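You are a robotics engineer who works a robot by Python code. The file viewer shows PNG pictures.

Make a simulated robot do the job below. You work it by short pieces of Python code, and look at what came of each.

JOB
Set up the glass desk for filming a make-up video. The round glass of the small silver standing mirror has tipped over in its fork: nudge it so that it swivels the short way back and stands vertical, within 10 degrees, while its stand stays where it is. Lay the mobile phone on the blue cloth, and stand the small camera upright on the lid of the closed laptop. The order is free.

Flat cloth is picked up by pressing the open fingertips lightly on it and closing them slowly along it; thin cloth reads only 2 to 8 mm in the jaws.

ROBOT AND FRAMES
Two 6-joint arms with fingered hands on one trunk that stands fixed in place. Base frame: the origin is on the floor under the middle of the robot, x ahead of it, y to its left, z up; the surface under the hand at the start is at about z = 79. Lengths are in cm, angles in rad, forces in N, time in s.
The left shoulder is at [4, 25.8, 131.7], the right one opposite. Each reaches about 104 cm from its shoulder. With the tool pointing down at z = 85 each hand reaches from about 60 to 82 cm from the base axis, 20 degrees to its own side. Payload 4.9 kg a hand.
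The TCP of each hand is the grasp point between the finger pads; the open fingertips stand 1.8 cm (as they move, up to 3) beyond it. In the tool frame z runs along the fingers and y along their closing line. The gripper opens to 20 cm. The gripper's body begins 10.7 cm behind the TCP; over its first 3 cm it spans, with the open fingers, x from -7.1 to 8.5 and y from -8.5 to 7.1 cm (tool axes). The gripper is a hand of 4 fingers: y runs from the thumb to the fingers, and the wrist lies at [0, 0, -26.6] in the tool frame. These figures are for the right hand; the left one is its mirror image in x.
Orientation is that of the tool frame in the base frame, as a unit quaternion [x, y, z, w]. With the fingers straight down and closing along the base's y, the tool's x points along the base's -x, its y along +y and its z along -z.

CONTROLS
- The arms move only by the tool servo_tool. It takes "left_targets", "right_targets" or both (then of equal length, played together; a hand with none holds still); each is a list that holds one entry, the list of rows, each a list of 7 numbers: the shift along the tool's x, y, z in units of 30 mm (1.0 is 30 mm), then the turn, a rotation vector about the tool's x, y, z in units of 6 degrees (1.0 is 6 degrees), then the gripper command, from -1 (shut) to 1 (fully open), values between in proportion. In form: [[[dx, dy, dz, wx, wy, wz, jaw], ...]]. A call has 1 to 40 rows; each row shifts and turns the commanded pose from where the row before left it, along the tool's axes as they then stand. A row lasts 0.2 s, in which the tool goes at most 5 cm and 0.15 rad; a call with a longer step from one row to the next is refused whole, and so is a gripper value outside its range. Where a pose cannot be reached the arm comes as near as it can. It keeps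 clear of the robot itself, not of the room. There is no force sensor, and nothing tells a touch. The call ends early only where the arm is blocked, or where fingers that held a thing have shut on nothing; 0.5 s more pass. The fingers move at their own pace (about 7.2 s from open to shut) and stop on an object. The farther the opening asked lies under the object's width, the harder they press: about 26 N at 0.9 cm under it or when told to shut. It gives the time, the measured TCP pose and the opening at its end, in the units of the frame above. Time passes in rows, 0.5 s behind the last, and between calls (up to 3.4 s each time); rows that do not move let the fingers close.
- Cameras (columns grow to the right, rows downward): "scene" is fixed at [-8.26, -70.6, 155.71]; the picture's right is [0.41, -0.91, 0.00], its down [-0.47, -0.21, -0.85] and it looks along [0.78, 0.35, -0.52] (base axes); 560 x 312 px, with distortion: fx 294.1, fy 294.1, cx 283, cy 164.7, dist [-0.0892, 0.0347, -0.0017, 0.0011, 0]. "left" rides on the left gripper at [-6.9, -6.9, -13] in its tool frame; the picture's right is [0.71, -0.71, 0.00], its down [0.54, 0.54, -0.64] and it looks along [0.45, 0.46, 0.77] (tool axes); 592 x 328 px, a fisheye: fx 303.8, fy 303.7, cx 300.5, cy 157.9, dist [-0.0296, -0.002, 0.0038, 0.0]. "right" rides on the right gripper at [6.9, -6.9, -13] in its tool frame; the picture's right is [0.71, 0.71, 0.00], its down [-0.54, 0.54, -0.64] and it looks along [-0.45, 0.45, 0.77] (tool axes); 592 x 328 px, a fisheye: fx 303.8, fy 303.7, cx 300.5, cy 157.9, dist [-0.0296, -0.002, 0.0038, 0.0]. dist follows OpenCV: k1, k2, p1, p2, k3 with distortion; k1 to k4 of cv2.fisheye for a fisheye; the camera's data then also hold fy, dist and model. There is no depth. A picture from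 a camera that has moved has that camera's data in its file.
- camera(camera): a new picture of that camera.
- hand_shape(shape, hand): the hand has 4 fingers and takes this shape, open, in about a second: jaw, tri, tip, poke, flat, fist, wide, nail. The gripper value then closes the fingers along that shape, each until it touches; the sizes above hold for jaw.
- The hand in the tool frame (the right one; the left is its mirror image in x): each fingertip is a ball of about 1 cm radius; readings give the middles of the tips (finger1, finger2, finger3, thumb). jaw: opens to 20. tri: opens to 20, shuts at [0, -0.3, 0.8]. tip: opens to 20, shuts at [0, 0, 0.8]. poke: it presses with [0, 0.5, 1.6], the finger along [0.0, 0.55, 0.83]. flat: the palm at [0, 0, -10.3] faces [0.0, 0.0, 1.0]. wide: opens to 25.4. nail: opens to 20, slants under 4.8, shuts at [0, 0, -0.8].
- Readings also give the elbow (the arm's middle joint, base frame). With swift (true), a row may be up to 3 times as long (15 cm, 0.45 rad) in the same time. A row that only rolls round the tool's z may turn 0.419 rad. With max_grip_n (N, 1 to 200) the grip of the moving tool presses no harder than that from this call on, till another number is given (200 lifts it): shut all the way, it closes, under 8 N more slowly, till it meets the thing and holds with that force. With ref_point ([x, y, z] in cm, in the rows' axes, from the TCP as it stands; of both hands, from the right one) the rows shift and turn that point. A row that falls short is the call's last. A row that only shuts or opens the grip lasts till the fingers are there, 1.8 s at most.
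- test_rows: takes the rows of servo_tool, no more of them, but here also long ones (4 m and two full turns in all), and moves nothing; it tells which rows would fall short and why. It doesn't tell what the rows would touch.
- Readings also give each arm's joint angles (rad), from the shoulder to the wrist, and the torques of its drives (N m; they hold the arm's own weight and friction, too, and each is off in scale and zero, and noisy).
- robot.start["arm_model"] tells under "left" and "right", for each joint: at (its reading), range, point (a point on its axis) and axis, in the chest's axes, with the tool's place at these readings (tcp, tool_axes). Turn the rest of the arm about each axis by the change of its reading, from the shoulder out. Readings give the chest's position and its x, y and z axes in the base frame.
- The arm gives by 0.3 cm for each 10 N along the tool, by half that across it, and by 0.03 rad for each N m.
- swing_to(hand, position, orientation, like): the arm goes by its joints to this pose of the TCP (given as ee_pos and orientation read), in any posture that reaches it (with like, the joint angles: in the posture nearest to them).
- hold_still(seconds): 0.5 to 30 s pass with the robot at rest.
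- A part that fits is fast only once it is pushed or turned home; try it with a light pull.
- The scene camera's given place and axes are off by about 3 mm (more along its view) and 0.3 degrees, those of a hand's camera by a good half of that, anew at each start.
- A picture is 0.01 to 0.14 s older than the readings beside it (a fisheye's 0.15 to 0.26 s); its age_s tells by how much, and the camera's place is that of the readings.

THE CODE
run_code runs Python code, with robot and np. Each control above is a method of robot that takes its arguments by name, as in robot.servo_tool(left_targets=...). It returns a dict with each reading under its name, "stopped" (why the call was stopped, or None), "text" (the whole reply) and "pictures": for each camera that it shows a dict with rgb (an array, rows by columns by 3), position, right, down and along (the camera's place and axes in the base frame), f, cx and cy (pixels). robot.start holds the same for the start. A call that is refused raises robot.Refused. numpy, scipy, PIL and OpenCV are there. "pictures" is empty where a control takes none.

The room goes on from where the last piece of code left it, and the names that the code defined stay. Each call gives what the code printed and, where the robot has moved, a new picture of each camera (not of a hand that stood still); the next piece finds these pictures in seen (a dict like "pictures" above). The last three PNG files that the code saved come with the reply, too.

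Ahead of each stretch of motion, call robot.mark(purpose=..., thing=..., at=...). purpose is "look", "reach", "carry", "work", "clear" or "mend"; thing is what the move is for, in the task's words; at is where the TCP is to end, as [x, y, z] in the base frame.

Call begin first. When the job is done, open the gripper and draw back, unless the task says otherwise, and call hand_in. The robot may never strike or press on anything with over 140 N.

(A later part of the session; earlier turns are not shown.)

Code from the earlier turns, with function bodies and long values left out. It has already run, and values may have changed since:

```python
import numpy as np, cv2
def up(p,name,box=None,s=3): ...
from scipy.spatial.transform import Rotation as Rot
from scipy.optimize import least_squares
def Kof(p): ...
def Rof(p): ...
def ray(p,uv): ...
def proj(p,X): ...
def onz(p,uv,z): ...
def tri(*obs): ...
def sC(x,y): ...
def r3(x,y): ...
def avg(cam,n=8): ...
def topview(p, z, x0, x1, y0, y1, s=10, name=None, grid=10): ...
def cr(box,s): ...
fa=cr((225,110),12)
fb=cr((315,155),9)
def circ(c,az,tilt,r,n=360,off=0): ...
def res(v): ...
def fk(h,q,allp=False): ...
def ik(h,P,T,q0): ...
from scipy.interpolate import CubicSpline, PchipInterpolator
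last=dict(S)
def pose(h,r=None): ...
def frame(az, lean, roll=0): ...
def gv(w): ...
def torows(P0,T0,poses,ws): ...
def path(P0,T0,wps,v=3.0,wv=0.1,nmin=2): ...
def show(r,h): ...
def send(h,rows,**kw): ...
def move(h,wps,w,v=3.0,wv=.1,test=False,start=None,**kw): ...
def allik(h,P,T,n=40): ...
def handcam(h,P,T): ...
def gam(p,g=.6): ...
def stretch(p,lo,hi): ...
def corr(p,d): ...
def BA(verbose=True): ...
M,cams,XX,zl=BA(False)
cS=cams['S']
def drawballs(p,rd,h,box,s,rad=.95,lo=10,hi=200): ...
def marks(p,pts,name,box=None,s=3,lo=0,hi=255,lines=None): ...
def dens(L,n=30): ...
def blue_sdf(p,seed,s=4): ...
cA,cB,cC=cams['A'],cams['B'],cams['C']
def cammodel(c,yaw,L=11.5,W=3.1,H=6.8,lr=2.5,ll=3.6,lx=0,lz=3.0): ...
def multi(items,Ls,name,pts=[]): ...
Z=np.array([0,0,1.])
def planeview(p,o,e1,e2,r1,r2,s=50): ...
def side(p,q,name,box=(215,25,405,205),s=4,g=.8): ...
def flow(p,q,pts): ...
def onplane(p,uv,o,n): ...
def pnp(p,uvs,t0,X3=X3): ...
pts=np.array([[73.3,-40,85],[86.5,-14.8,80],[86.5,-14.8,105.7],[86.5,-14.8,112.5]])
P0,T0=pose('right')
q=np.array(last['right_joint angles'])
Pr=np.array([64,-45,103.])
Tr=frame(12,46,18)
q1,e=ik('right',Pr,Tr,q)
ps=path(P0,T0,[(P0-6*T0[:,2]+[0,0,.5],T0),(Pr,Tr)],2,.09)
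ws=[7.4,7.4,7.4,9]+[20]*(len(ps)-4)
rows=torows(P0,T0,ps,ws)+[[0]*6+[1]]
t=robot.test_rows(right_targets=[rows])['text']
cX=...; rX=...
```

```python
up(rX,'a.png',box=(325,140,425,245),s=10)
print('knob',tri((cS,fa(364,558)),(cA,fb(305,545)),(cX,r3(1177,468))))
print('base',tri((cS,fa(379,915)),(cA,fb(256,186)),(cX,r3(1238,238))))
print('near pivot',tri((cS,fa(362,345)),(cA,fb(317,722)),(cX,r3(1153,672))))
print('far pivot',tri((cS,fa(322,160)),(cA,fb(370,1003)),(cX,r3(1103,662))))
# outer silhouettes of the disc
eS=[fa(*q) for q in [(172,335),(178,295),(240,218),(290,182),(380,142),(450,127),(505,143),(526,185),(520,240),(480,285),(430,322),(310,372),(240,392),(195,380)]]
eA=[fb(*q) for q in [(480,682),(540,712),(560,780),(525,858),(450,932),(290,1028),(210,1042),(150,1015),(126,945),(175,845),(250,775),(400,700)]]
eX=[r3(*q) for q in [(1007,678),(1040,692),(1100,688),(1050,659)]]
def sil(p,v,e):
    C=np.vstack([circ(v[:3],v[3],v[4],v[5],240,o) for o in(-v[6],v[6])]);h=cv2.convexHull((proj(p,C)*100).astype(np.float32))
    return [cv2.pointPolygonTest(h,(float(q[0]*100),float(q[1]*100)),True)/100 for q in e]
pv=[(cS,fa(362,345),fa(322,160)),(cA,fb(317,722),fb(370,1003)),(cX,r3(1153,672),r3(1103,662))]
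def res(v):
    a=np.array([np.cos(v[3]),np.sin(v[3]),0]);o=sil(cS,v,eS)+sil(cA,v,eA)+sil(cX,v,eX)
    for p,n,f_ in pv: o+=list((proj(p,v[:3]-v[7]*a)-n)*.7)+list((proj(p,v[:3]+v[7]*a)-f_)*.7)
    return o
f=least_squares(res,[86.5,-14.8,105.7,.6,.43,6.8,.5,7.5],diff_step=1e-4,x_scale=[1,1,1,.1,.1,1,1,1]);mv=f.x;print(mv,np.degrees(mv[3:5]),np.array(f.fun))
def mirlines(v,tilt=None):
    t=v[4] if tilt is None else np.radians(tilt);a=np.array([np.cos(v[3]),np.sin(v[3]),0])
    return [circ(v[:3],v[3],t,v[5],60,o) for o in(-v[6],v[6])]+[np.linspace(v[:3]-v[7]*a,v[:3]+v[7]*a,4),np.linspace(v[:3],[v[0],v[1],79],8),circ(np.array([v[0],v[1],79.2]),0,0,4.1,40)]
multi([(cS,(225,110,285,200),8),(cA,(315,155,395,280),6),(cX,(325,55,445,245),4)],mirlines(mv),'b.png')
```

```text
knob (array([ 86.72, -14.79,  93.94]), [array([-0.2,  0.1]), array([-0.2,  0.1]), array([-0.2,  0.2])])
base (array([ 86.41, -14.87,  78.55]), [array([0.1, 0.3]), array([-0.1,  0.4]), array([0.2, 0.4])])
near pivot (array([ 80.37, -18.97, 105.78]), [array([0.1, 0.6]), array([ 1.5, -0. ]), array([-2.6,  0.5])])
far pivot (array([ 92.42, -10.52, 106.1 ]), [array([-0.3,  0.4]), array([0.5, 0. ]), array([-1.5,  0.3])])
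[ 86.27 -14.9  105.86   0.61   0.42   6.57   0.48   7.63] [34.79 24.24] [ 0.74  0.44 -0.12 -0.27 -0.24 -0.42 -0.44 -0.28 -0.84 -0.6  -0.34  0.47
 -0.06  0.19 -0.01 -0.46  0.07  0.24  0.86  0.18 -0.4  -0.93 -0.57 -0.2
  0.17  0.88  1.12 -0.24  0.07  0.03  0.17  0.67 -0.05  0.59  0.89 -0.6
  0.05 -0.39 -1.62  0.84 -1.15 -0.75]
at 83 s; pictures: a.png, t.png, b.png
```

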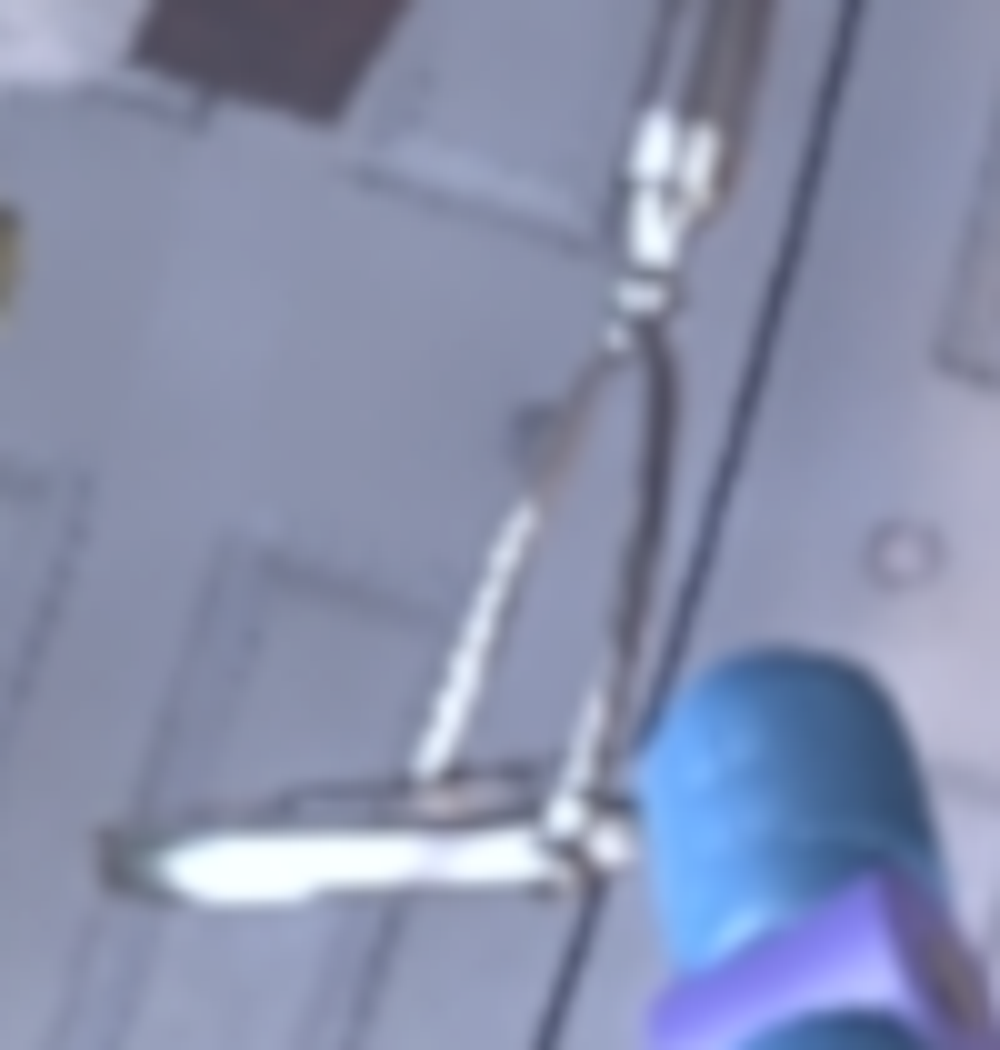

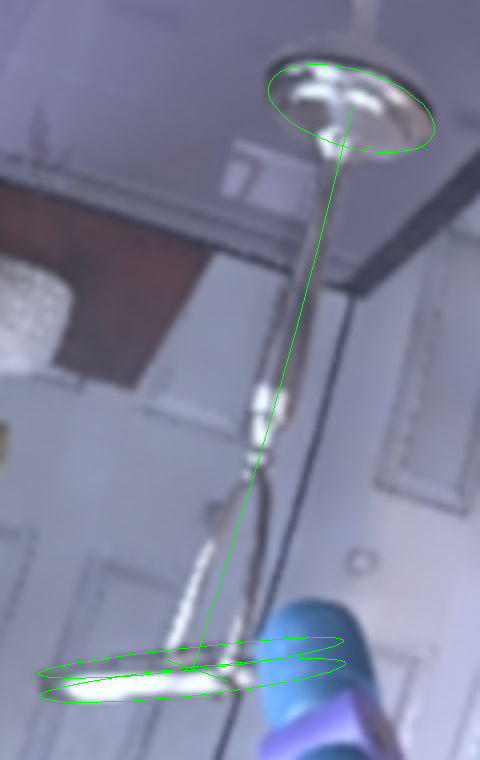

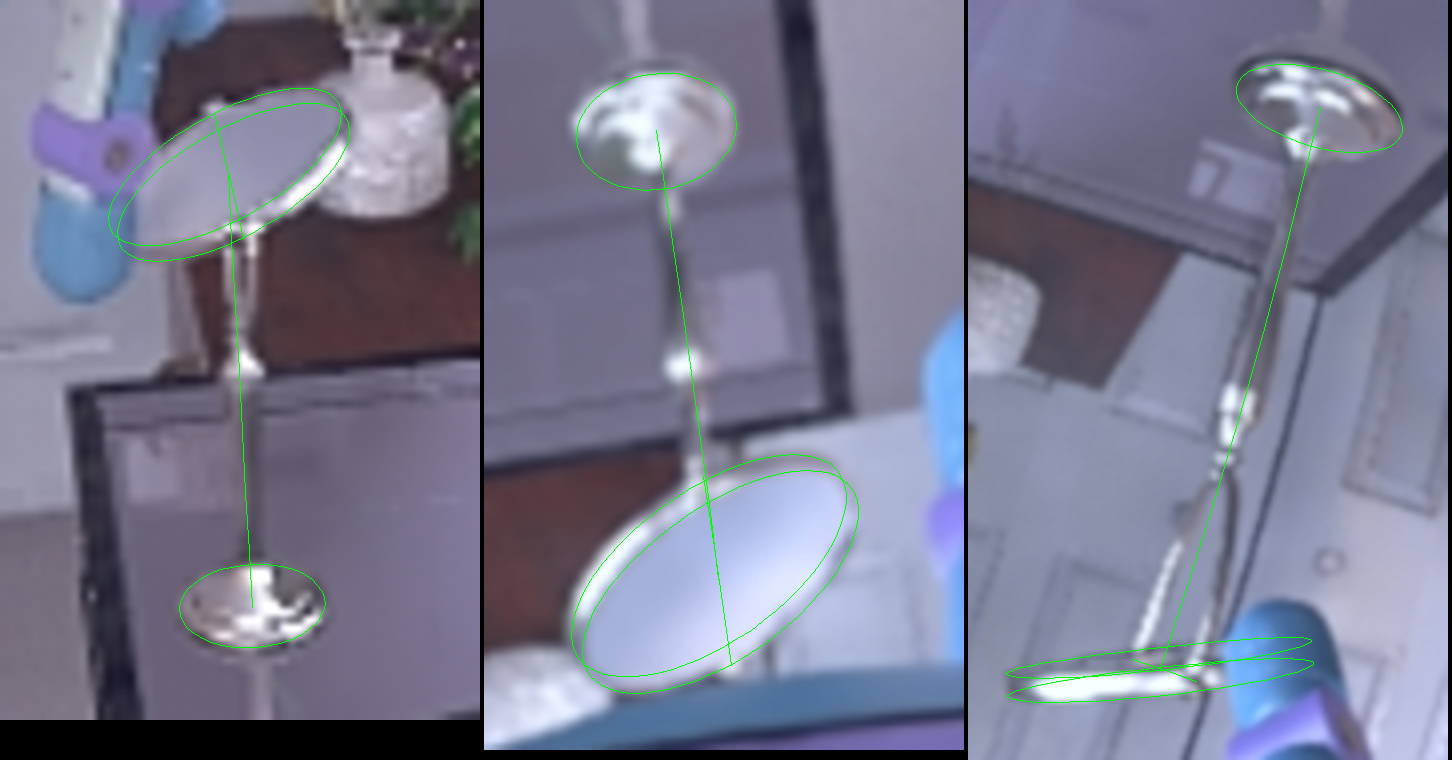

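```python
MC=np.array([86.4,-14.85,105.9]);maz=np.radians(35);ma=np.array([np.cos(maz),np.sin(maz),0]);mh=np.array([np.sin(maz),-np.cos(maz),0])
def ballpos(tilt,rr=5.0,off=1.5):
    t=np.radians(tilt);u=mh*np.cos(t)+Z*np.sin(t);n=-mh*np.sin(t)+Z*np.cos(t)
    return MC-rr*u+off*n
robot.mark(purpose='reach',thing='round glass of the standing mirror',at=ballpos(24,5,3).tolist())
r=robot.hand_shape(shape='poke',hand='left');last.update(r);show(r,'left')
up(avg('scene',2),'a.png',box=(150,20,290,200),s=6)
```

```text
left t 84.6 stop None pos [73.61, -2.79, 122.17] q [0.196, 0.981, 0.001, 0.0] w 0.01
  tips [[-3.3, 0.0, -3.48], [0.06, 3.22, -3.59], [3.28, -0.05, -3.46], [0.01, 0.33, 0.64]] 
  joints [1.635, -0.384, 0.0, 0.316, 2.155, 2.536, -2.585] tq [30.19, 0.56, -0.87, 11.95, -0.13, 0.21, -0.1]
  tipsW [[76.66, -4.06, 125.65], [74.79, 0.2, 125.77], [70.56, -1.58, 125.63], [73.73, -2.48, 121.53]]
at 85 s; pictures: scene, left, a.png
```

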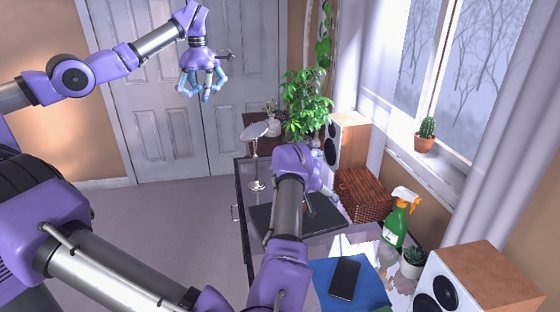

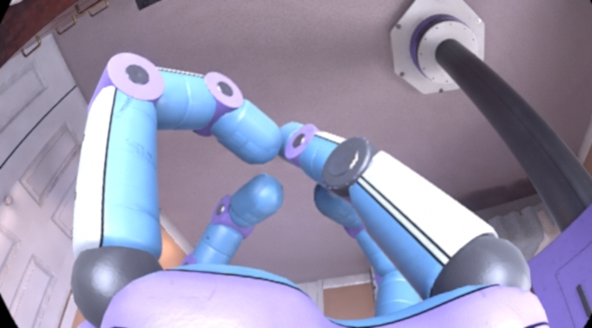

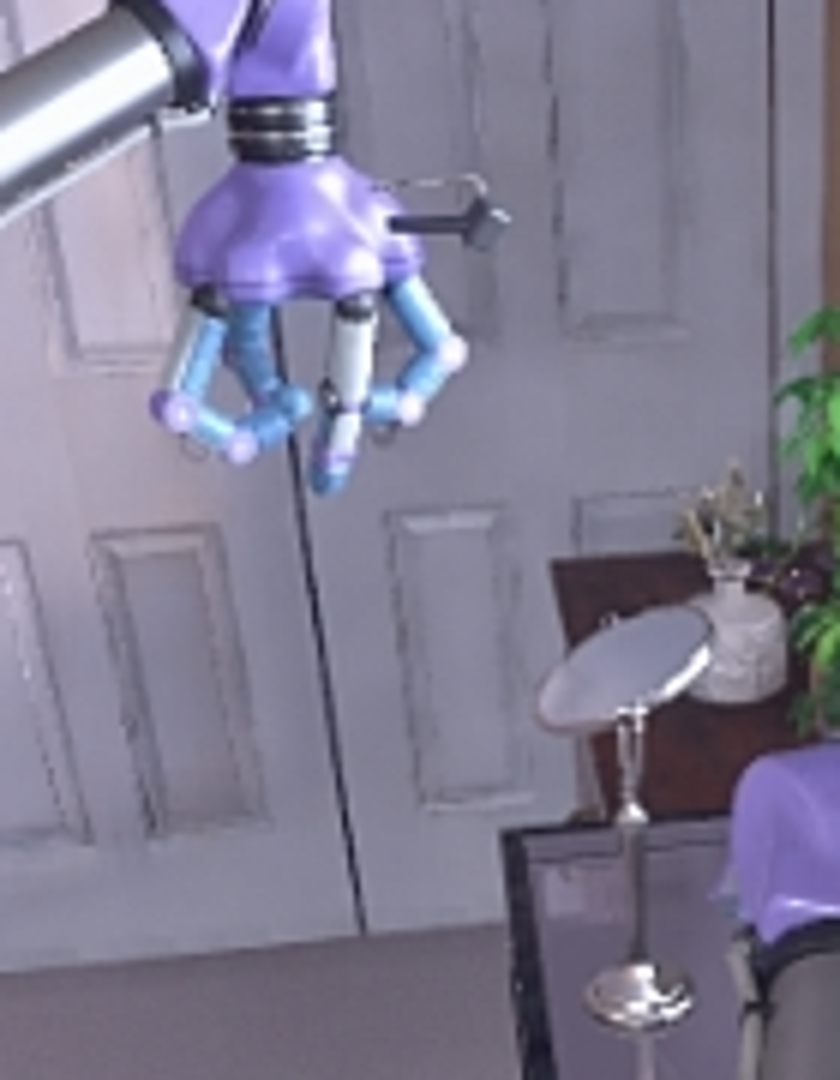

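```python
tipo=np.array([0,.38,.68])
def mpose(tilt,lean,rr=5.0,off=1.55,roll=0,az=-53):
    T=frame(az,lean,roll);return (ballpos(tilt,rr,off)-T@tipo,T)
PL,TL=pose('left')
for roll in (0,-30,30):
    q=np.array(last['left_joint angles']);print('roll',roll)
    wps=[mpose(24,58,5,8,roll),mpose(24,62,5,3.5,roll),mpose(57,72,roll=roll),mpose(90,84,roll=roll)]
    ps=path(PL,TL,wps,2,.1)
    for i,(P,T) in enumerate(ps):
        q,e=ik('left',P,T,q)
        if i%3==0 or i==len(ps)-1: print('  ',P,q,round(e,2))
    print(robot.test_rows(left_targets=[torows(PL,TL,ps,[20]*len(ps))])['text'])
```

```text
roll 0
   [ 73.88  -2.9  122.1 ] [ 1.57 -0.39  0.    0.43  2.08  2.61 -2.66] 0.0
   [ 75.92  -3.88 120.88] [ 1.32 -0.39  0.    0.85  2.12  2.54 -2.74] 0.0
   [ 77.96  -5.2  118.39] [ 1.11 -0.39  0.    1.12  2.4   2.24 -2.68] 0.0
   [ 79.76  -6.69 115.08] [ 0.93 -0.36  0.    1.26  2.74  1.9  -2.67] 0.0
   [ 81.35  -8.3  111.31] [ 0.77 -0.4   0.    1.36  2.86  1.66 -2.73] 4.34
   [ 82.62 -10.16 105.86] [ 0.73 -0.4   0.    1.31  2.86  1.56 -2.7 ] 8.72
   [ 84.1  -12.27 101.59] [ 0.7  -0.4   0.    1.28  2.86  1.43 -2.62] 16.38
   [ 84.8  -13.27 100.97] [ 0.71 -0.4   0.    1.25  2.86  1.36 -2.57] 19.31
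left hand would fall short: row 7, 8, 9, 10, 11, 12, 13, 14, 15, 16, 17, 18, 19, 20, 21 (row 7: the arm would meet the robot's body; short by 1.3 cm and 0.087 rad; another posture of the arm reaches the last pose)
left fingertips at the last pose, as now bent (base frame): [[82.9, -10.8, 104.6], [85.2, -8.5, 101.3], [82.5, -10.3, 98.1], [85.4, -13.6, 100.9]]
roll -30
   [ 73.95  -2.94 122.03] [ 1.57 -0.38  0.    0.43  2.1   2.59 -2.63] 0.0
   [ 76.42  -4.23 120.28] [ 1.31 -0.37  0.    0.84  2.25  2.48 -2.55] 0.0
   [ 78.77  -5.84 117.17] [ 1.08 -0.35  0.    1.11  2.59  2.14 -2.36] 0.0
   [ 80.72  -7.58 113.29] [ 0.85 -0.36  0.    1.29  2.86  1.78 -2.24] 1.73
   [ 82.21  -9.47 108.33] [ 0.75 -0.4   0.    1.32  2.86  1.61 -2.19] 6.38
   [ 83.53 -11.36 102.83] [ 0.71 -0.4   0.    1.29  2.86  1.48 -2.14] 13.13
   [ 84.85 -13.25 101.16] [ 0.71 -0.4   0.    1.25  2.86  1.37 -2.05] 19.27
left hand would fall short: row 10, 11, 12, 13, 14, 15, 16, 17, 18, 19 (row 10: joint 4 at its end (1 is at the shoulder); short by 1.3 cm and 0.087 rad; another posture of the arm reaches the last pose)
left fingertips at the last pose, as now bent (base frame): [[84.3, -9.7, 104.3], [84.8, -8.6, 99.9], [81.3, -11.2, 98.7], [85.4, -13.6, 100.9]]
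roll 30
   [ 73.8   -2.83 122.16] [ 1.57 -0.39  0.    0.43  2.07  2.61 -2.67] 0.0
   [ 75.29  -3.35 121.58] [ 1.35 -0.4   0.    0.81  2.02  2.6  -2.87] 0.39
   [ 76.9   -4.24 119.96] [ 1.17 -0.4   0.    1.07  2.22  2.37 -2.93] 0.79
   [ 78.43  -5.4  117.54] [ 1.   -0.4   0.    1.25  2.46  2.1  -2.99] 0.37
   [ 79.9   -6.73 114.54] [ 0.88 -0.38  0.    1.29  2.77  1.77 -3.  ] 2.48
   [ 81.31  -8.18 111.19] [ 0.82 -0.4   0.    1.26  2.86  1.54 -3.  ] 7.83
   [ 82.61 -10.06 105.7 ] [ 0.78 -0.4   0.    1.21  2.86  1.43 -3.  ] 10.28
   [ 84.11 -12.2  101.41] [ 0.73 -0.4   0.    1.21  2.86  1.32 -3.  ] 16.67
   [ 84.83 -13.22 100.78] [ 0.73 -0.4   0.    1.2   2.86  1.29 -3.  ] 19.42
left hand would fall short: row 5, 6, 7, 8, 9, 10, 11, 12, 13, 14, 15, 16, 17, 18, 19, 20, 21, 22, 23, 24 (row 5: the arm would meet the robot's body; short by 0.5 cm and 0.07 rad; another posture of the arm reaches the last pose)
left fingertips at the last pose, as now bent (base frame): [[81.6, -11.7, 103.9], [85.0, -8.8, 102.7], [83.8, -9.2, 98.3], [85.4, -13.5, 100.8]]
at 85 s; pictures: scene
```

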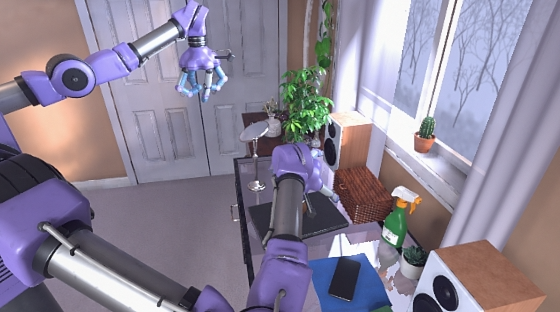

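```python
ql=np.array(last['left_joint angles'])
for roll in (0,-45,-90,45,90,180):
    print('roll',roll)
    Ts=frame(-53,62,roll);Ps=np.array([77,-1.5,115.])
    for q1 in allik('left',Ps,Ts,14):
        q=q1;errs=[]
        for P,T in [mpose(24,62,5,3.5,roll),mpose(57,72,roll=roll),mpose(90,84,roll=roll)]:
            q,e=ik('left',P,T,q);errs.append(round(e,2))
        pp=np.array([fk('left',ql+(q1-ql)*t)[0] for t in np.linspace(0,1,21)])
        print('  ',q1,'end',q,errs,'len',np.linalg.norm(np.diff(pp,axis=0),axis=1).sum().round(),'min',pp.min(0),'max',pp.max(0),'dmirror',np.linalg.norm(pp-MC,axis=1).min().round(1))
```

```text
roll 0
   [ 0.68 -0.21  0.    1.55  1.11 -1.73  1.42] end [ 0.71 -0.28  0.    0.85  1.43 -0.88  0.36] [np.float64(0.0), np.float64(0.0), np.float64(0.0)] len 100.0 min [ 73.69  -6.15 115.  ] max [ 98.61  15.23 149.79] dmirror 18.7
roll -45
   [ 0.68 -0.21  0.    1.55  1.11 -1.73  2.2 ] end [ 0.71 -0.28  0.    0.86  1.42 -0.88  1.15] [np.float64(0.0), np.float64(0.0), np.float64(0.0)] len 100.0 min [ 73.69  -6.15 115.  ] max [ 98.61  15.23 149.79] dmirror 18.7
roll -90
roll 45
   [ 0.68 -0.21  0.    1.55  1.11 -1.73  0.63] end [ 0.71 -0.27  0.    0.84  1.44 -0.87 -0.44] [np.float64(0.0), np.float64(0.0), np.float64(0.0)] len 100.0 min [ 73.69  -6.15 115.  ] max [ 98.61  15.23 149.79] dmirror 18.7
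roll 90
   [ 0.68 -0.21  0.    1.55  1.11 -1.73 -0.15] end [ 0.72 -0.27  0.    0.83  1.45 -0.87 -1.24] [np.float64(0.0), np.float64(0.0), np.float64(0.0)] len 100.0 min [ 73.69  -6.15 115.  ] max [ 98.61  15.22 149.79] dmirror 18.7
roll 180
   [ 0.68 -0.21  0.    1.55  1.11 -1.73 -1.72] end [ 0.73 -0.27  0.    0.82  1.45 -0.87 -2.8 ] [np.float64(0.0), np.float64(0.0), np.float64(0.0)] len 100.0 min [ 73.69  -6.15 115.  ] max [ 98.61  15.22 149.79] dmirror 18.7
at 85 s; pictures: none, as the robot has not moved
```

```python
def handpts():
    out=[]
    cur=np.array([[3.3,-3.5,1.15],[5.7,-2.5,1.4],[9,-4.7,1.5],[6,-11,1.5]]);th=np.array([[1.2,-1.6,1.35],[4.3,-4.4,1.5],[6,-11,1.5]])
    for d,L in(([1,0],cur),([-1,0],cur),([0,1],cur),([0,-1],th)):
        for r_,z_,rad in dens(L,4): out.append([d[0]*r_,d[1]*r_,z_,rad])
    return np.array(out)
HP=handpts()
tt=np.linspace(0,np.pi,30);fork=np.vstack([MC+7.6*(np.outer(np.cos(tt),ma)-np.outer(np.sin(tt),Z)),np.linspace(MC-7.6*Z,MC-26*Z,20),MC+8.2*ma,MC-8.2*ma])
def clear(P,T,tilt):
    X=HP[:,:3]@T.T+P;t=np.radians(tilt);n=-mh*np.sin(t)+Z*np.cos(t);d=X-MC;h=d@n;rad=np.linalg.norm(d-np.outer(h,n),axis=1)
    dd=np.hypot(np.maximum(rad-6.7,0),np.maximum(np.abs(h)-.5,0))-HP[:,3]
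    df=np.linalg.norm(X[:,None]-fork[None],axis=2).min(1)-HP[:,3]-.5
    return min(dd.min(),df.min())
qs=np.array([0.9,-.3,0,1.0,2.6,1.5,-2.3])
for az in (0,-10,-15,-20,-25,-30,-35):
    for lean in (50,60,70,80,90):
        cl=[(clear(*mpose(90,lean,roll=ro,az=az),90),ro) for ro in range(-180,180,15)];c,ro=max(cl)
        q,e=ik('left',*mpose(90,lean,roll=-30,az=az),qs)
        print(az,lean,'clear',round(c,2),'roll',ro,q,round(e,2))
```

```text
0 50 clear -1.23 roll 165 [ 1.38 -0.4   0.    0.03  2.69  0.78 -0.83] 10.59
0 60 clear -1.23 roll 165 [ 0.92 -0.4   0.    0.7   2.67  0.78 -1.07] 12.44
0 70 clear -1.07 roll -45 [ 0.75 -0.4   0.    0.82  2.74  0.43 -1.06] 12.92
0 80 clear -0.62 roll -45 [ 0.72 -0.4   0.    0.68  0.8   0.11  0.98] 12.37
0 90 clear -0.25 roll -45 [ 0.6  -0.4   0.    0.8   2.86 -0.22 -1.  ] 11.5
-10 50 clear -1.2 roll -60 [ 1.02 -0.4   0.    0.65  2.74  1.05 -1.29] 8.83
-10 60 clear -0.63 roll -60 [ 0.81 -0.4   0.    0.88  2.85  0.83 -1.38] 9.73
-10 70 clear -0.21 roll -45 [ 0.76 -0.4   0.    0.84  2.86  0.5  -1.27] 10.23
-10 80 clear 0.34 roll -45 [ 0.62 -0.4   0.    0.89  0.56 -0.18  1.32] 9.33
-10 90 clear 0.52 roll -45 [ 0.64 -0.4   0.    0.71  2.81 -0.28 -0.9 ] 8.08
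-15 50 clear -0.97 roll -60 [ 0.96 -0.4   0.    0.74  2.79  1.08 -1.42] 7.63
-15 60 clear -0.2 roll -60 [ 0.81 -0.4   0.    0.91  2.86  0.89 -1.46] 8.39
-15 70 clear 0.21 roll -45 [ 0.77 -0.4   0.    0.84  2.86  0.56 -1.32] 9.42
-15 80 clear 0.55 roll -45 [ 0.6  -0.4   0.    0.95  0.66 -0.28  1.26] 7.73
-15 90 clear 0.73 roll -45 [ 0.6  -0.4   0.    0.82  2.27 -0.24 -0.39] 6.56
-20 50 clear -0.67 roll -15 [ 0.93 -0.4   0.    0.8   2.83  1.1  -1.53] 6.38
-20 60 clear 0.15 roll -60 [ 0.81 -0.4   0.    0.93  2.86  0.96 -1.54] 7.33
-20 70 clear 0.5 roll -45 [ 0.78 -0.4   0.    0.88  2.86  0.67 -1.41] 9.08
-20 80 clear 0.74 roll -45 [ 0.59 -0.4   0.    0.99  0.72 -0.37  1.24] 6.11
-20 90 clear 0.93 roll -45 [ 0.57 -0.4   0.    0.89  1.82 -0.26  0.07] 4.99
-25 50 clear -0.41 roll -30 [ 0.91 -0.4   0.    0.84  2.86  1.14 -1.63] 5.11
-25 60 clear 0.42 roll -60 [ 0.81 -0.4   0.    0.96  2.86  1.03 -1.63] 6.61
-25 70 clear 0.76 roll -60 [ 0.77 -0.4   0.    0.94  2.86  0.81 -1.52] 9.17
-25 80 clear 0.92 roll -45 [ 0.58 -0.4   0.    1.03  0.77 -0.45  1.22] 4.46
-25 90 clear 1.12 roll -45 [ 0.55 -0.4   0.    0.94  1.55 -0.32  0.36] 3.38
-30 50 clear -0.06 roll -30 [ 0.9  -0.4   0.    0.88  2.86  1.19 -1.72] 3.99
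-30 60 clear 0.55 roll -30 [ 0.81 -0.4   0.    0.99  2.86  1.11 -1.71] 6.29
-30 70 clear 0.88 roll -60 [ 0.77 -0.4   0.    1.01  2.86  0.95 -1.64] 9.54
-30 80 clear 1.19 roll -60 [ 0.57 -0.4   0.    1.05  0.81 -0.53  1.21] 2.8
-30 90 clear 1.41 roll 120 [ 0.54 -0.4   0.    0.98  1.41 -0.39  0.54] 1.74
-35 50 clear 0.08 roll -45 [ 0.89 -0.4   0.    0.9   2.86  1.25 -1.81] 3.27
-35 60 clear 0.7 roll -75 [ 0.81 -0.4   0.    1.02  2.86  1.19 -1.8 ] 6.37
-35 70 clear 1.04 roll -15 [ 0.76 -0.4   0.    1.06  2.86  1.08 -1.75] 10.12
-35 80 clear 1.32 roll -60 [ 0.57 -0.4   0.    1.07  0.85 -0.6   1.21] 1.12
-35 90 clear 1.73 roll 120 [ 0.54 -0.4   0.    1.01  1.33 -0.47  0.66] 0.08
at 85 s; pictures: none, as the robot has not moved
```

```python
RO=175
print([round(clear(*mpose(t,l,roll=RO),t),2) for t,l in[(24,58),(40,64),(57,71),(75,78),(90,84),(95,84)]])
Ts=frame(-53,58,RO);Ps=np.array([77.5,-2,115.])
q1,e=ik('left',Ps,Ts,[0.68,-0.21,0,1.55,1.11,-1.73,-1.7]);print(q1,e)
try:
    r=robot.swing_to(hand='left',position=Ps.tolist(),orientation=Rot.from_matrix(Ts).as_quat().tolist(),like=q1.tolist());last.update(r);show(r,'left')
except robot.Refused as ex: print('refused',ex)
```

```text
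[np.float64(1.54), np.float64(1.76), np.float64(1.92), np.float64(2.02), np.float64(2.04), np.float64(1.72)]
[ 0.73 -0.23  0.    1.51  1.08 -1.8  -1.59] 1.0221833069586014e-13
refused it found no way there; nothing moved
at 85 s; pictures: scene
```

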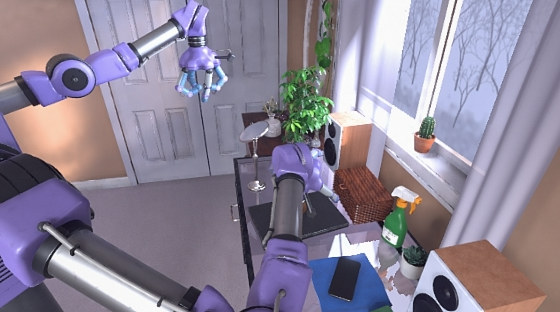

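```python
from scipy.optimize import minimize
Ppre,Tpre=mpose(24,66,5,5,RO)
def sweep(q1,n=13):
    pp=np.array([fk('left',ql+(q1-ql)*t)[0] for t in np.linspace(0,1,n)]);a,b=pp[0],pp[-1]
    s=np.clip((pp-a)@(b-a)/((b-a)@(b-a)),0,1);dev=np.linalg.norm(pp-a-np.outer(s,b-a),axis=1).max()
    return pp,dev
def cost(v):
    q1=np.array([v[0],v[1],0,v[2],v[3],v[4],-2.6]);pp,dev=sweep(q1);P,T=fk('left',q1)
    L=np.linalg.norm(np.diff(pp,axis=0),axis=1).sum()+np.linalg.norm(P-Ppre)+25*np.arccos(np.clip(T[:,2]@Tpre[:,2],-1,1))+12*np.linalg.norm((q1-ql)[:5])
    pen=max(0,dev-15)+max(0,19-np.linalg.norm(pp-MC,axis=1).min())+max(0,min(pp[0,2],pp[-1,2])-pp[:,2].min()-2)
    return L+10*pen
f=minimize(cost,[.7,-.1,1.1,1.6,-.8],bounds=[(0,1.6),(-.27,.4),(.4,2),(.8,2.5),(-1.8,-.7)],method='Powell',options=dict(maxfev=900))
q1=np.array([f.x[0],f.x[1],0,*f.x[2:],-2.6]);pp,dev=sweep(q1);Pv,Tv=fk('left',q1);print(q1,dev,f.fun,'\n',pp,'\n',Tv)
```

```text
[ 1.   -0.    0.    0.4   2.24 -0.92 -2.6 ] 14.99976651279665 102.09929899289176 
 [[ 73.69  -2.72 122.14]
 [ 79.53   2.87 119.26]
 [ 85.26   7.82 117.3 ]
 [ 90.67  11.93 116.16]
 [ 95.53  15.06 115.67]
 [ 99.64  17.11 115.64]
 [102.8   18.07 115.83]
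 [104.87  17.98 115.97]
 [105.7   16.97 115.82]
 [105.21  15.24 115.16]
 [103.35  13.07 113.82]
 [100.14  10.77 111.67]
 [ 95.64   8.67 108.67]] 
 [[ 0.34 -0.57  0.75]
 [ 0.58 -0.49 -0.64]
 [ 0.74  0.65  0.17]]
at 85 s; pictures: none, as the robot has not moved
```

```python
Ppre,Tpre=mpose(24,68,5.6,4.5,RO)
qe,e=ik('left',Ppre,Tpre,[0.68,-0.21,0,1.55,1.11,-1.73,-1.7]);print(qe,e)
def jpath(qs,ts,n):
    cs=CubicSpline(ts,np.array(qs),bc_type='natural');t=np.linspace(0,1,300);F=[fk('left',cs(x)) for x in t]
    ds=[max(np.linalg.norm(F[i+1][0]-F[i][0])/3,Rot.from_matrix(F[i][1].T@F[i+1][1]).magnitude()/.12) for i in range(299)]
    s=np.r_[0,np.cumsum(ds)];n=n or int(s[-1])+3
    k=np.arange(n);sp=np.minimum(1,np.minimum(k+1,n-k)/3);u=np.interp(np.cumsum(sp)/sp.sum()*s[-1],s,t)
    Q=cs(u);return Q,[(fk('left',x)[0],Rot.from_matrix(fk('left',x)[1]).as_matrix()) for x in Q]
cands={}
for nm,qm in {'a':[0.72,-0.17,0,1.1,1.75,0,-2.3],'b':[0.65,-0.12,0,1.25,1.5,0,-2.3]}.items():
    Q,ps=jpath([ql,qm,qe],[0,.62,1],None);pp=np.array([p for p,_ in ps])
    print(nm,len(ps),'len',np.linalg.norm(np.diff(pp,axis=0),axis=1).sum())
    for i in range(0,len(ps),3): print('  ',Q[i],ps[i][0],ps[i][1][:,2],round(clear(*ps[i],24),1))
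    rows=torows(PL,TL,ps,[20]*len(ps));cands[nm]=(Q,ps,rows)
    print(robot.test_rows(left_targets=[rows])['text'])
```

```text
[ 0.7  -0.28  0.    1.24  1.01 -1.31 -1.99] 2.0149647491336e-10
a 38 len 80.74872557076186
   [ 1.62 -0.38  0.    0.33  2.15  2.51 -2.58] [ 74.33  -2.15 121.68] [ 0.02  0.01 -1.  ] 19.9
   [ 1.52 -0.35  0.    0.41  2.14  2.28 -2.56] [ 79.45   2.56 118.16] [ 0.16  0.1  -0.98] 17.6
   [ 1.4  -0.32  0.    0.51  2.12  2.01 -2.54] [ 85.2    8.21 114.73] [ 0.33  0.21 -0.92] 17.0
   [ 1.26 -0.28  0.    0.62  2.1   1.67 -2.51] [ 90.9   14.37 112.18] [ 0.53  0.31 -0.79] 18.7
   [ 1.1  -0.24  0.    0.75  2.05  1.28 -2.47] [ 95.66  20.01 111.56] [ 0.73  0.39 -0.56] 21.3
   [ 0.96 -0.2   0.    0.87  2.    0.9  -2.43] [ 97.99  22.6  113.15] [ 0.88  0.38 -0.29] 23.4
   [ 0.85 -0.18  0.    0.97  1.92  0.55 -2.39] [ 98.29  21.76 115.87] [ 0.96  0.27 -0.03] 22.3
   [ 0.76 -0.17  0.    1.06  1.83  0.21 -2.34] [ 96.99  17.77 118.53] [0.98 0.08 0.17] 19.2
   [ 0.7  -0.17  0.    1.12  1.7  -0.11 -2.28] [ 94.58  11.46 120.14] [ 0.95 -0.17  0.28] 14.8
   [ 0.68 -0.19  0.    1.17  1.55 -0.42 -2.21] [ 91.53   4.16 119.95] [ 0.87 -0.42  0.27] 10.0
   [ 0.67 -0.21  0.    1.2   1.38 -0.72 -2.14] [ 88.24  -2.52 117.54] [ 0.76 -0.63  0.13] 6.2
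   [ 0.68 -0.24  0.    1.22  1.2  -1.02 -2.07] [ 85.11  -7.07 113.24] [ 0.65 -0.75 -0.1 ] 4.2
   [ 0.69 -0.27  0.    1.24  1.03 -1.28 -2.  ] [ 82.62  -8.44 108.55] [ 0.57 -0.75 -0.34] 4.0
every row is in reach
left fingertips at the last pose, as now bent (base frame): [[79.4, -5.0, 106.1], [77.9, -7.7, 109.5], [81.4, -6.6, 112.2], [82.5, -9.0, 107.7]]
b 39 len 89.07524622666409
   [ 1.62 -0.38  0.    0.33  2.15  2.51 -2.58] [ 74.33  -2.09 121.75] [ 0.02  0.01 -1.  ] 20.0
   [ 1.53 -0.35  0.    0.42  2.1   2.32 -2.57] [ 79.33   3.23 118.91] [ 0.16  0.12 -0.98] 18.5
   [ 1.41 -0.31  0.    0.53  2.05  2.08 -2.55] [ 84.64   9.79 116.37] [ 0.32  0.24 -0.92] 19.1
   [ 1.28 -0.27  0.    0.65  1.99  1.81 -2.52] [ 89.45  17.01 114.82] [ 0.48  0.38 -0.79] 21.9
   [ 1.13 -0.22  0.    0.79  1.91  1.47 -2.49] [ 93.37  24.52 114.93] [ 0.65  0.51 -0.56] 25.5
   [ 0.98 -0.18  0.    0.93  1.82  1.13 -2.46] [ 95.27  29.28 116.91] [ 0.78  0.56 -0.28] 29.8
   [ 0.85 -0.15  0.    1.05  1.73  0.79 -2.42] [ 95.56  30.12 119.67] [ 0.87  0.49 -0.01] 30.2
   [ 0.75 -0.13  0.    1.15  1.64  0.45 -2.37] [ 94.81  27.18 121.96] [0.93 0.32 0.2 ] 28.4
   [ 0.67 -0.12  0.    1.23  1.54  0.12 -2.32] [ 93.41  21.18 122.81] [0.95 0.06 0.31] 23.7
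   [ 0.63 -0.13  0.    1.28  1.43 -0.21 -2.26] [ 91.6   13.22 121.76] [ 0.93 -0.22  0.31] 17.5
   [ 0.62 -0.16  0.    1.29  1.31 -0.54 -2.19] [ 89.49   5.12 119.01] [ 0.86 -0.47  0.19] 11.7
   [ 0.64 -0.2   0.    1.28  1.19 -0.86 -2.11] [ 86.85  -2.15 114.82] [ 0.75 -0.66 -0.01] 7.3
   [ 0.68 -0.26  0.    1.25  1.05 -1.2  -2.02] [ 83.54  -7.38 109.7 ] [ 0.61 -0.74 -0.28] 4.2
every row is in reach
left fingertips at the last pose, as now bent (base frame): [[79.4, -5.0, 106.2], [77.9, -7.7, 109.5], [81.4, -6.6, 112.2], [82.5, -9.0, 107.7]]
at 85 s; pictures: scene
```

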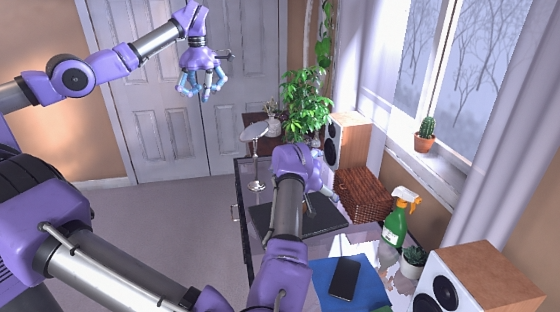

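```python
def mk(v): return [ql,np.array([v[0],v[1],0,v[2],v[3],1.5,-2.5]),np.array([v[4],v[5],0,v[6],v[7],0,-2.3]),qe]
ts=[0,.35,.7,1]
def cost(v):
    Q=CubicSpline(ts,np.array(mk(v)),bc_type='natural')(np.linspace(0,1,13));F=[fk('left',q) for q in Q];pp=np.array([f[0] for f in F])
    L=np.linalg.norm(np.diff(pp,axis=0),axis=1).sum();A=sum(np.arccos(np.clip((np.trace(F[i][1].T@F[i+1][1])-1)/2,-1,1)) for i in range(12))
    d=np.linalg.norm(pp[:-2]-MC,axis=1).min()
    return L+12*A+10*max(0,15-d)+300*np.maximum(0,-Q[3:,1]-.32).sum()
f=minimize(cost,[1,-.3,1.2,2.3,.45,-.25,1.55,1.8],bounds=[(.3,1.6),(-.32,0),(.3,1.8),(1.5,2.6),(.3,1.2),(-.27,0),(.6,1.7),(1,2.5)],method='SLSQP',options=dict(maxiter=40,eps=1e-3))
Q,ps=jpath(mk(f.x),ts,None);pp=np.array([p for p,_ in ps])
print(f.x,len(ps),'len',np.linalg.norm(np.diff(pp,axis=0),axis=1).sum())
for i in list(range(0,len(ps),3))+[-1]: print('  ',Q[i],ps[i][0],ps[i][1][:,2],round(clear(*ps[i],24),1),fk('left',Q[i],True)[2][3])
rows=torows(PL,TL,ps,[20]*len(ps))
if len(rows)<=40: print(robot.test_rows(left_targets=[rows])['text'])
```

```text
[ 1.13 -0.29  0.84  2.38  0.65 -0.26  1.07  2.03] 37 len 64.60130953121987
   [ 1.62 -0.38  0.    0.34  2.17  2.5  -2.58] [ 74.53  -2.38 121.78] [ 0.03 -0.   -1.  ] 20.0 [ 38.5   11.98 136.53]
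   [ 1.46 -0.35  0.    0.53  2.26  2.2  -2.56] [ 81.27   0.5  119.08] [ 0.25 -0.02 -0.97] 17.8 [ 39.28  13.18 131.16]
   [ 1.28 -0.31  0.    0.73  2.35  1.82 -2.53] [ 88.43   4.59 116.04] [ 0.51 -0.   -0.86] 15.9 [ 38.99  14.41 124.57]
   [ 1.07 -0.28  0.    0.88  2.38  1.36 -2.49] [ 94.02   9.39 112.34] [ 0.75  0.07 -0.66] 15.2 [ 37.09  15.36 117.52]
   [ 0.9  -0.27  0.    0.96  2.34  0.92 -2.44] [ 96.45  12.43 109.63] [ 0.9   0.13 -0.42] 15.5 [ 34.18  15.87 111.82]
   [ 0.77 -0.26  0.    1.02  2.24  0.52 -2.39] [ 96.52  12.52 109.6 ] [ 0.98  0.1  -0.16] 13.6 [ 31.41  16.1  108.04]
   [ 0.68 -0.26  0.    1.05  2.12  0.18 -2.33] [ 95.14   9.78 111.55] [ 1.   -0.02  0.07] 10.6 [ 29.35  16.18 105.82]
   [ 0.64 -0.26  0.    1.09  1.96 -0.12 -2.28] [ 92.88   5.1  114.22] [ 0.95 -0.21  0.22] 7.7 [ 28.21  16.17 104.75]
   [ 0.63 -0.26  0.    1.12  1.78 -0.4  -2.22] [ 90.08  -0.4  116.19] [ 0.86 -0.42  0.28] 6.0 [ 27.84  16.1  104.45]
   [ 0.63 -0.27  0.    1.15  1.58 -0.65 -2.16] [ 87.16  -5.52 116.29] [ 0.75 -0.62  0.22] 4.1 [ 27.98  16.   104.61]
   [ 0.65 -0.27  0.    1.18  1.37 -0.9  -2.1 ] [ 84.66  -9.   114.26] [ 0.65 -0.76  0.05] 2.7 [ 28.46  15.87 105.09]
   [ 0.68 -0.27  0.    1.22  1.15 -1.15 -2.03] [ 82.99  -9.76 110.67] [ 0.58 -0.79 -0.19] 2.6 [ 29.11  15.72 105.76]
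   [ 0.7  -0.28  0.    1.24  1.01 -1.31 -1.99] [ 82.33  -8.42 107.96] [ 0.56 -0.74 -0.37] 4.3 [ 29.58  15.63 106.26]
   [ 0.7  -0.28  0.    1.24  1.01 -1.31 -1.99] [ 82.33  -8.42 107.96] [ 0.56 -0.74 -0.37] 4.3 [ 29.58  15.63 106.26]
left hand would fall short: row 23, 25 (row 23: the arm would meet the robot's body; short by 0.7 cm and 0.035 rad; another posture of the arm reaches the last pose)
left fingertips at the last pose, as now bent (base frame): [[79.4, -5.0, 106.2], [77.9, -7.8, 109.5], [81.3, -6.6, 112.2], [82.5, -9.0, 107.7]]
at 85 s; pictures: scene
```

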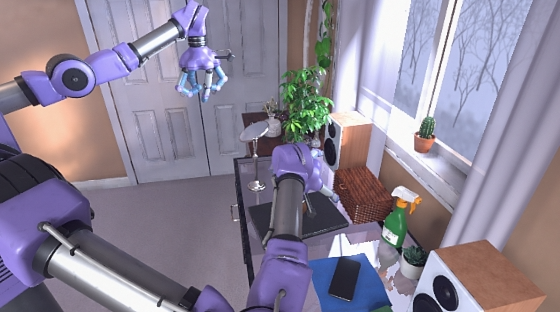

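```python
Q,ps=jpath(mk([1.12,-.28,.92,2.25,.6,-.17,1.24,1.85]),ts,None);pp=np.array([p for p,_ in ps])
cl=[clear(*p,24) for p in ps]
print(len(ps),'len',np.linalg.norm(np.diff(pp,axis=0),axis=1).sum(),np.round(cl,1),pp.min(0),pp.max(0))
rows=torows(PL,TL,ps,[20]*len(ps))
t=robot.test_rows(left_targets=[rows])['text'];print(t)
if t.startswith('every') and min(cl)>3.5:
    robot.mark(purpose='reach',thing='round glass of the standing mirror',at=Ppre.tolist())
    r=send('left',rows)
```

```text
37 len 73.71187519036216 [20.1 19.7 19.2 18.7 18.3 18.3 18.3 18.4 19.  20.1 21.1 21.7 22.5 23.5
 24.2 23.9 23.4 22.6 21.4 20.1 18.7 17.1 15.5 13.9 12.3 10.8  9.4  8.1
  6.9  6.   5.3  4.7  4.1  3.6  3.7  4.   4.3] [ 74.55  -8.43 107.96] [ 95.8   22.09 121.86]
every row is in reach
left fingertips at the last pose, as now bent (base frame): [[79.4, -5.0, 106.1], [77.9, -7.7, 109.5], [81.3, -6.6, 112.1], [82.5, -9.0, 107.7]]
left t 92.4 stop None pos [82.38, -8.35, 107.75] q [0.759, -0.335, 0.488, 0.272] w 0.01
  tips [[-3.38, -0.02, -3.8], [-0.01, 3.41, -3.8], [3.41, -0.03, -3.95], [0.02, -0.02, 0.8]] 
  joints [0.698, -0.276, 0.0, 1.234, 1.007, -1.302, -1.988] tq [27.02, -7.19, -0.88, 11.8, 0.87, 1.54, -0.13]
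  tipsW [[79.26, -4.71, 106.06], [77.62, -7.68, 109.46], [81.22, -6.24, 112.38], [82.85, -8.93, 107.47]]
at 92 s; pictures: scene, left
```

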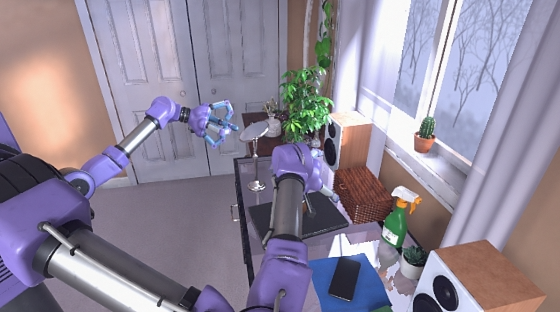

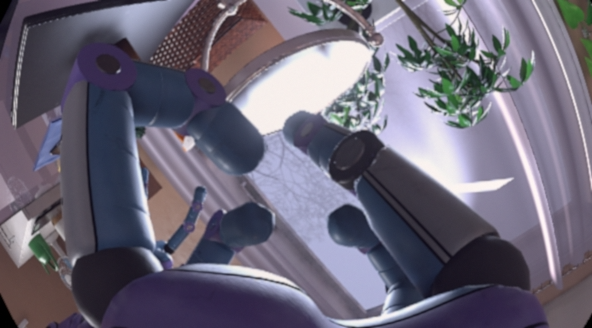

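```python
lA=avg('left',4);sY=corr(avg('scene',3),M['scene']);rY=corr(avg('right',3),M['right'])
mv2=np.r_[MC,maz,np.radians(23.5),6.6,.45,7.6]
marks(gam(lA,.8),[],'a.png',box=(170,0,420,180),s=6,lines=mirlines(mv2))
multi([(sY,(205,95,285,200),8),(rY,(325,55,465,265),4)],mirlines(mv2),'b.png')
import os;os.path.exists('/tmp/t.png') and os.remove('/tmp/t.png')
```

```text
at 92 s; pictures: a.png, b.png
```

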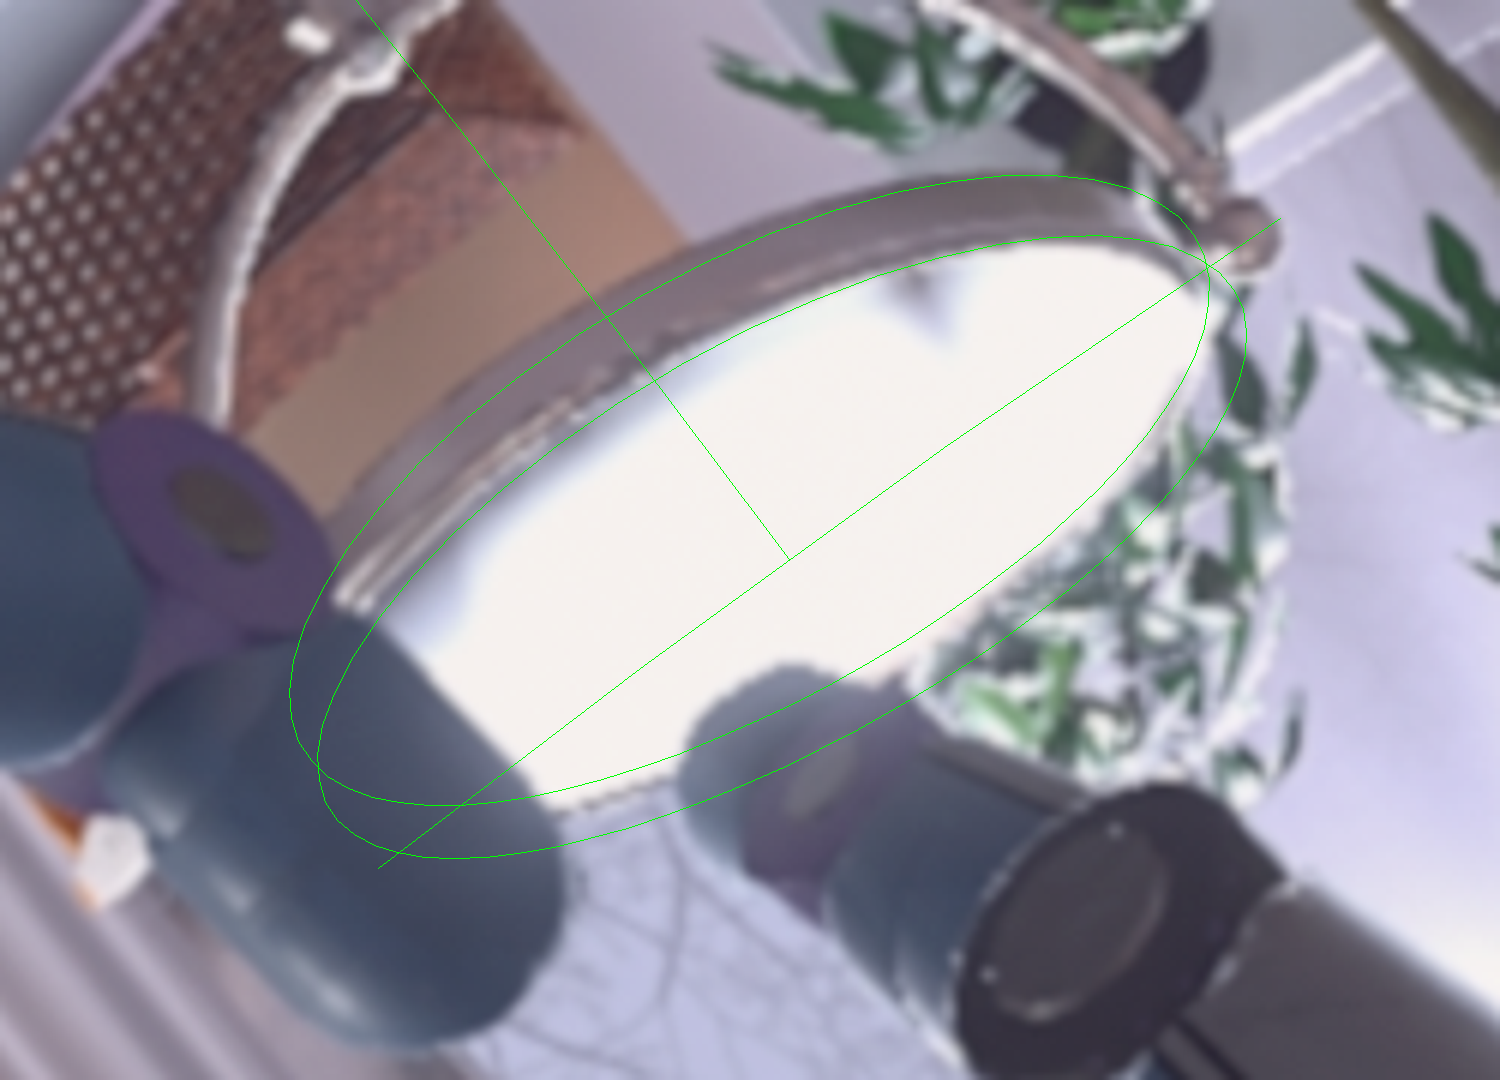

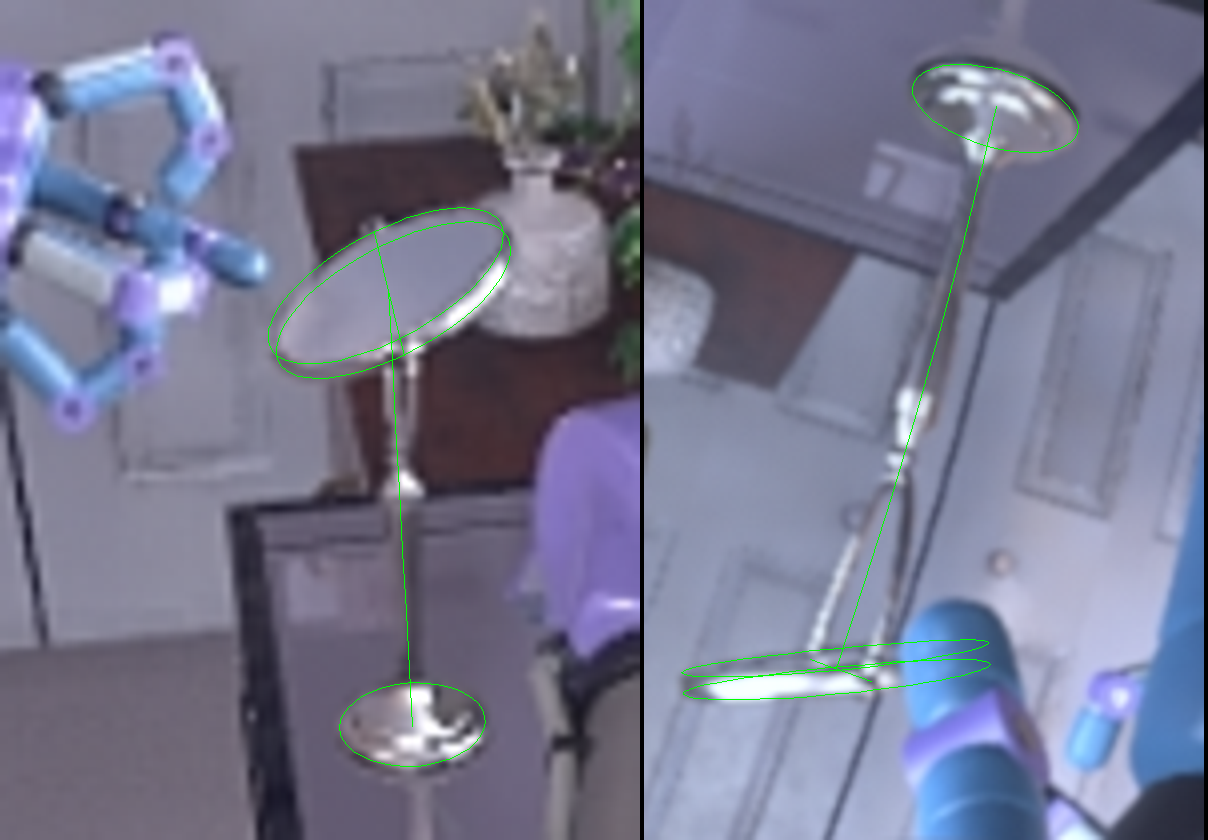

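```python
tipo=np.array([0,0,.8])
def arc(t): 
    s=(t-24)/66;return mpose(t,68+16*s,5.4-.6*s,1.55,RO)
PL1,TL1=pose('left')
ps=path(PL1,TL1,[mpose(24,68,5.4,2.0,RO)],v=.9)+[arc(t) for t in np.arange(22,67,4.)]
rows=torows(PL1,TL1,ps,[20]*len(ps))
t=robot.test_rows(left_targets=[torows(PL1,TL1,ps+[arc(t) for t in (72,80,88,95)],[20]*40)])['text'];print(t)
if t.startswith('every'):
    robot.mark(purpose='work',thing='round glass of the standing mirror',at=arc(90)[0].tolist())
    r=send('left',rows)
    def mirlook(tilt):
        global lB,sZ,rZ
        lB=avg('left',3);sZ=corr(avg('scene',3),M['scene']);rZ=corr(avg('right',3),M['right'])
        marks(gam(lB,.8),[],'a.png',s=3,lines=mirlines(mv2,tilt))
        multi([(sZ,(205,95,285,200),8),(rZ,(325,55,465,275),4)],mirlines(mv2,tilt),'b.png');os.remove('/tmp/t.png')
    mirlook(66);print(arc(66)[0])
```

```text
left hand would fall short: row 3, 4, 7, 8, 9, 15 (row 3: the arm would meet the robot's body; short by 0.8 cm and 0.0 rad; another posture of the arm reaches the last pose)
left fingertips at the last pose, as now bent (base frame): [[82.6, -10.3, 98.1], [80.3, -12.4, 101.8], [83.3, -10.3, 104.9], [85.8, -14.0, 101.2]]
at 92 s; pictures: scene
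```

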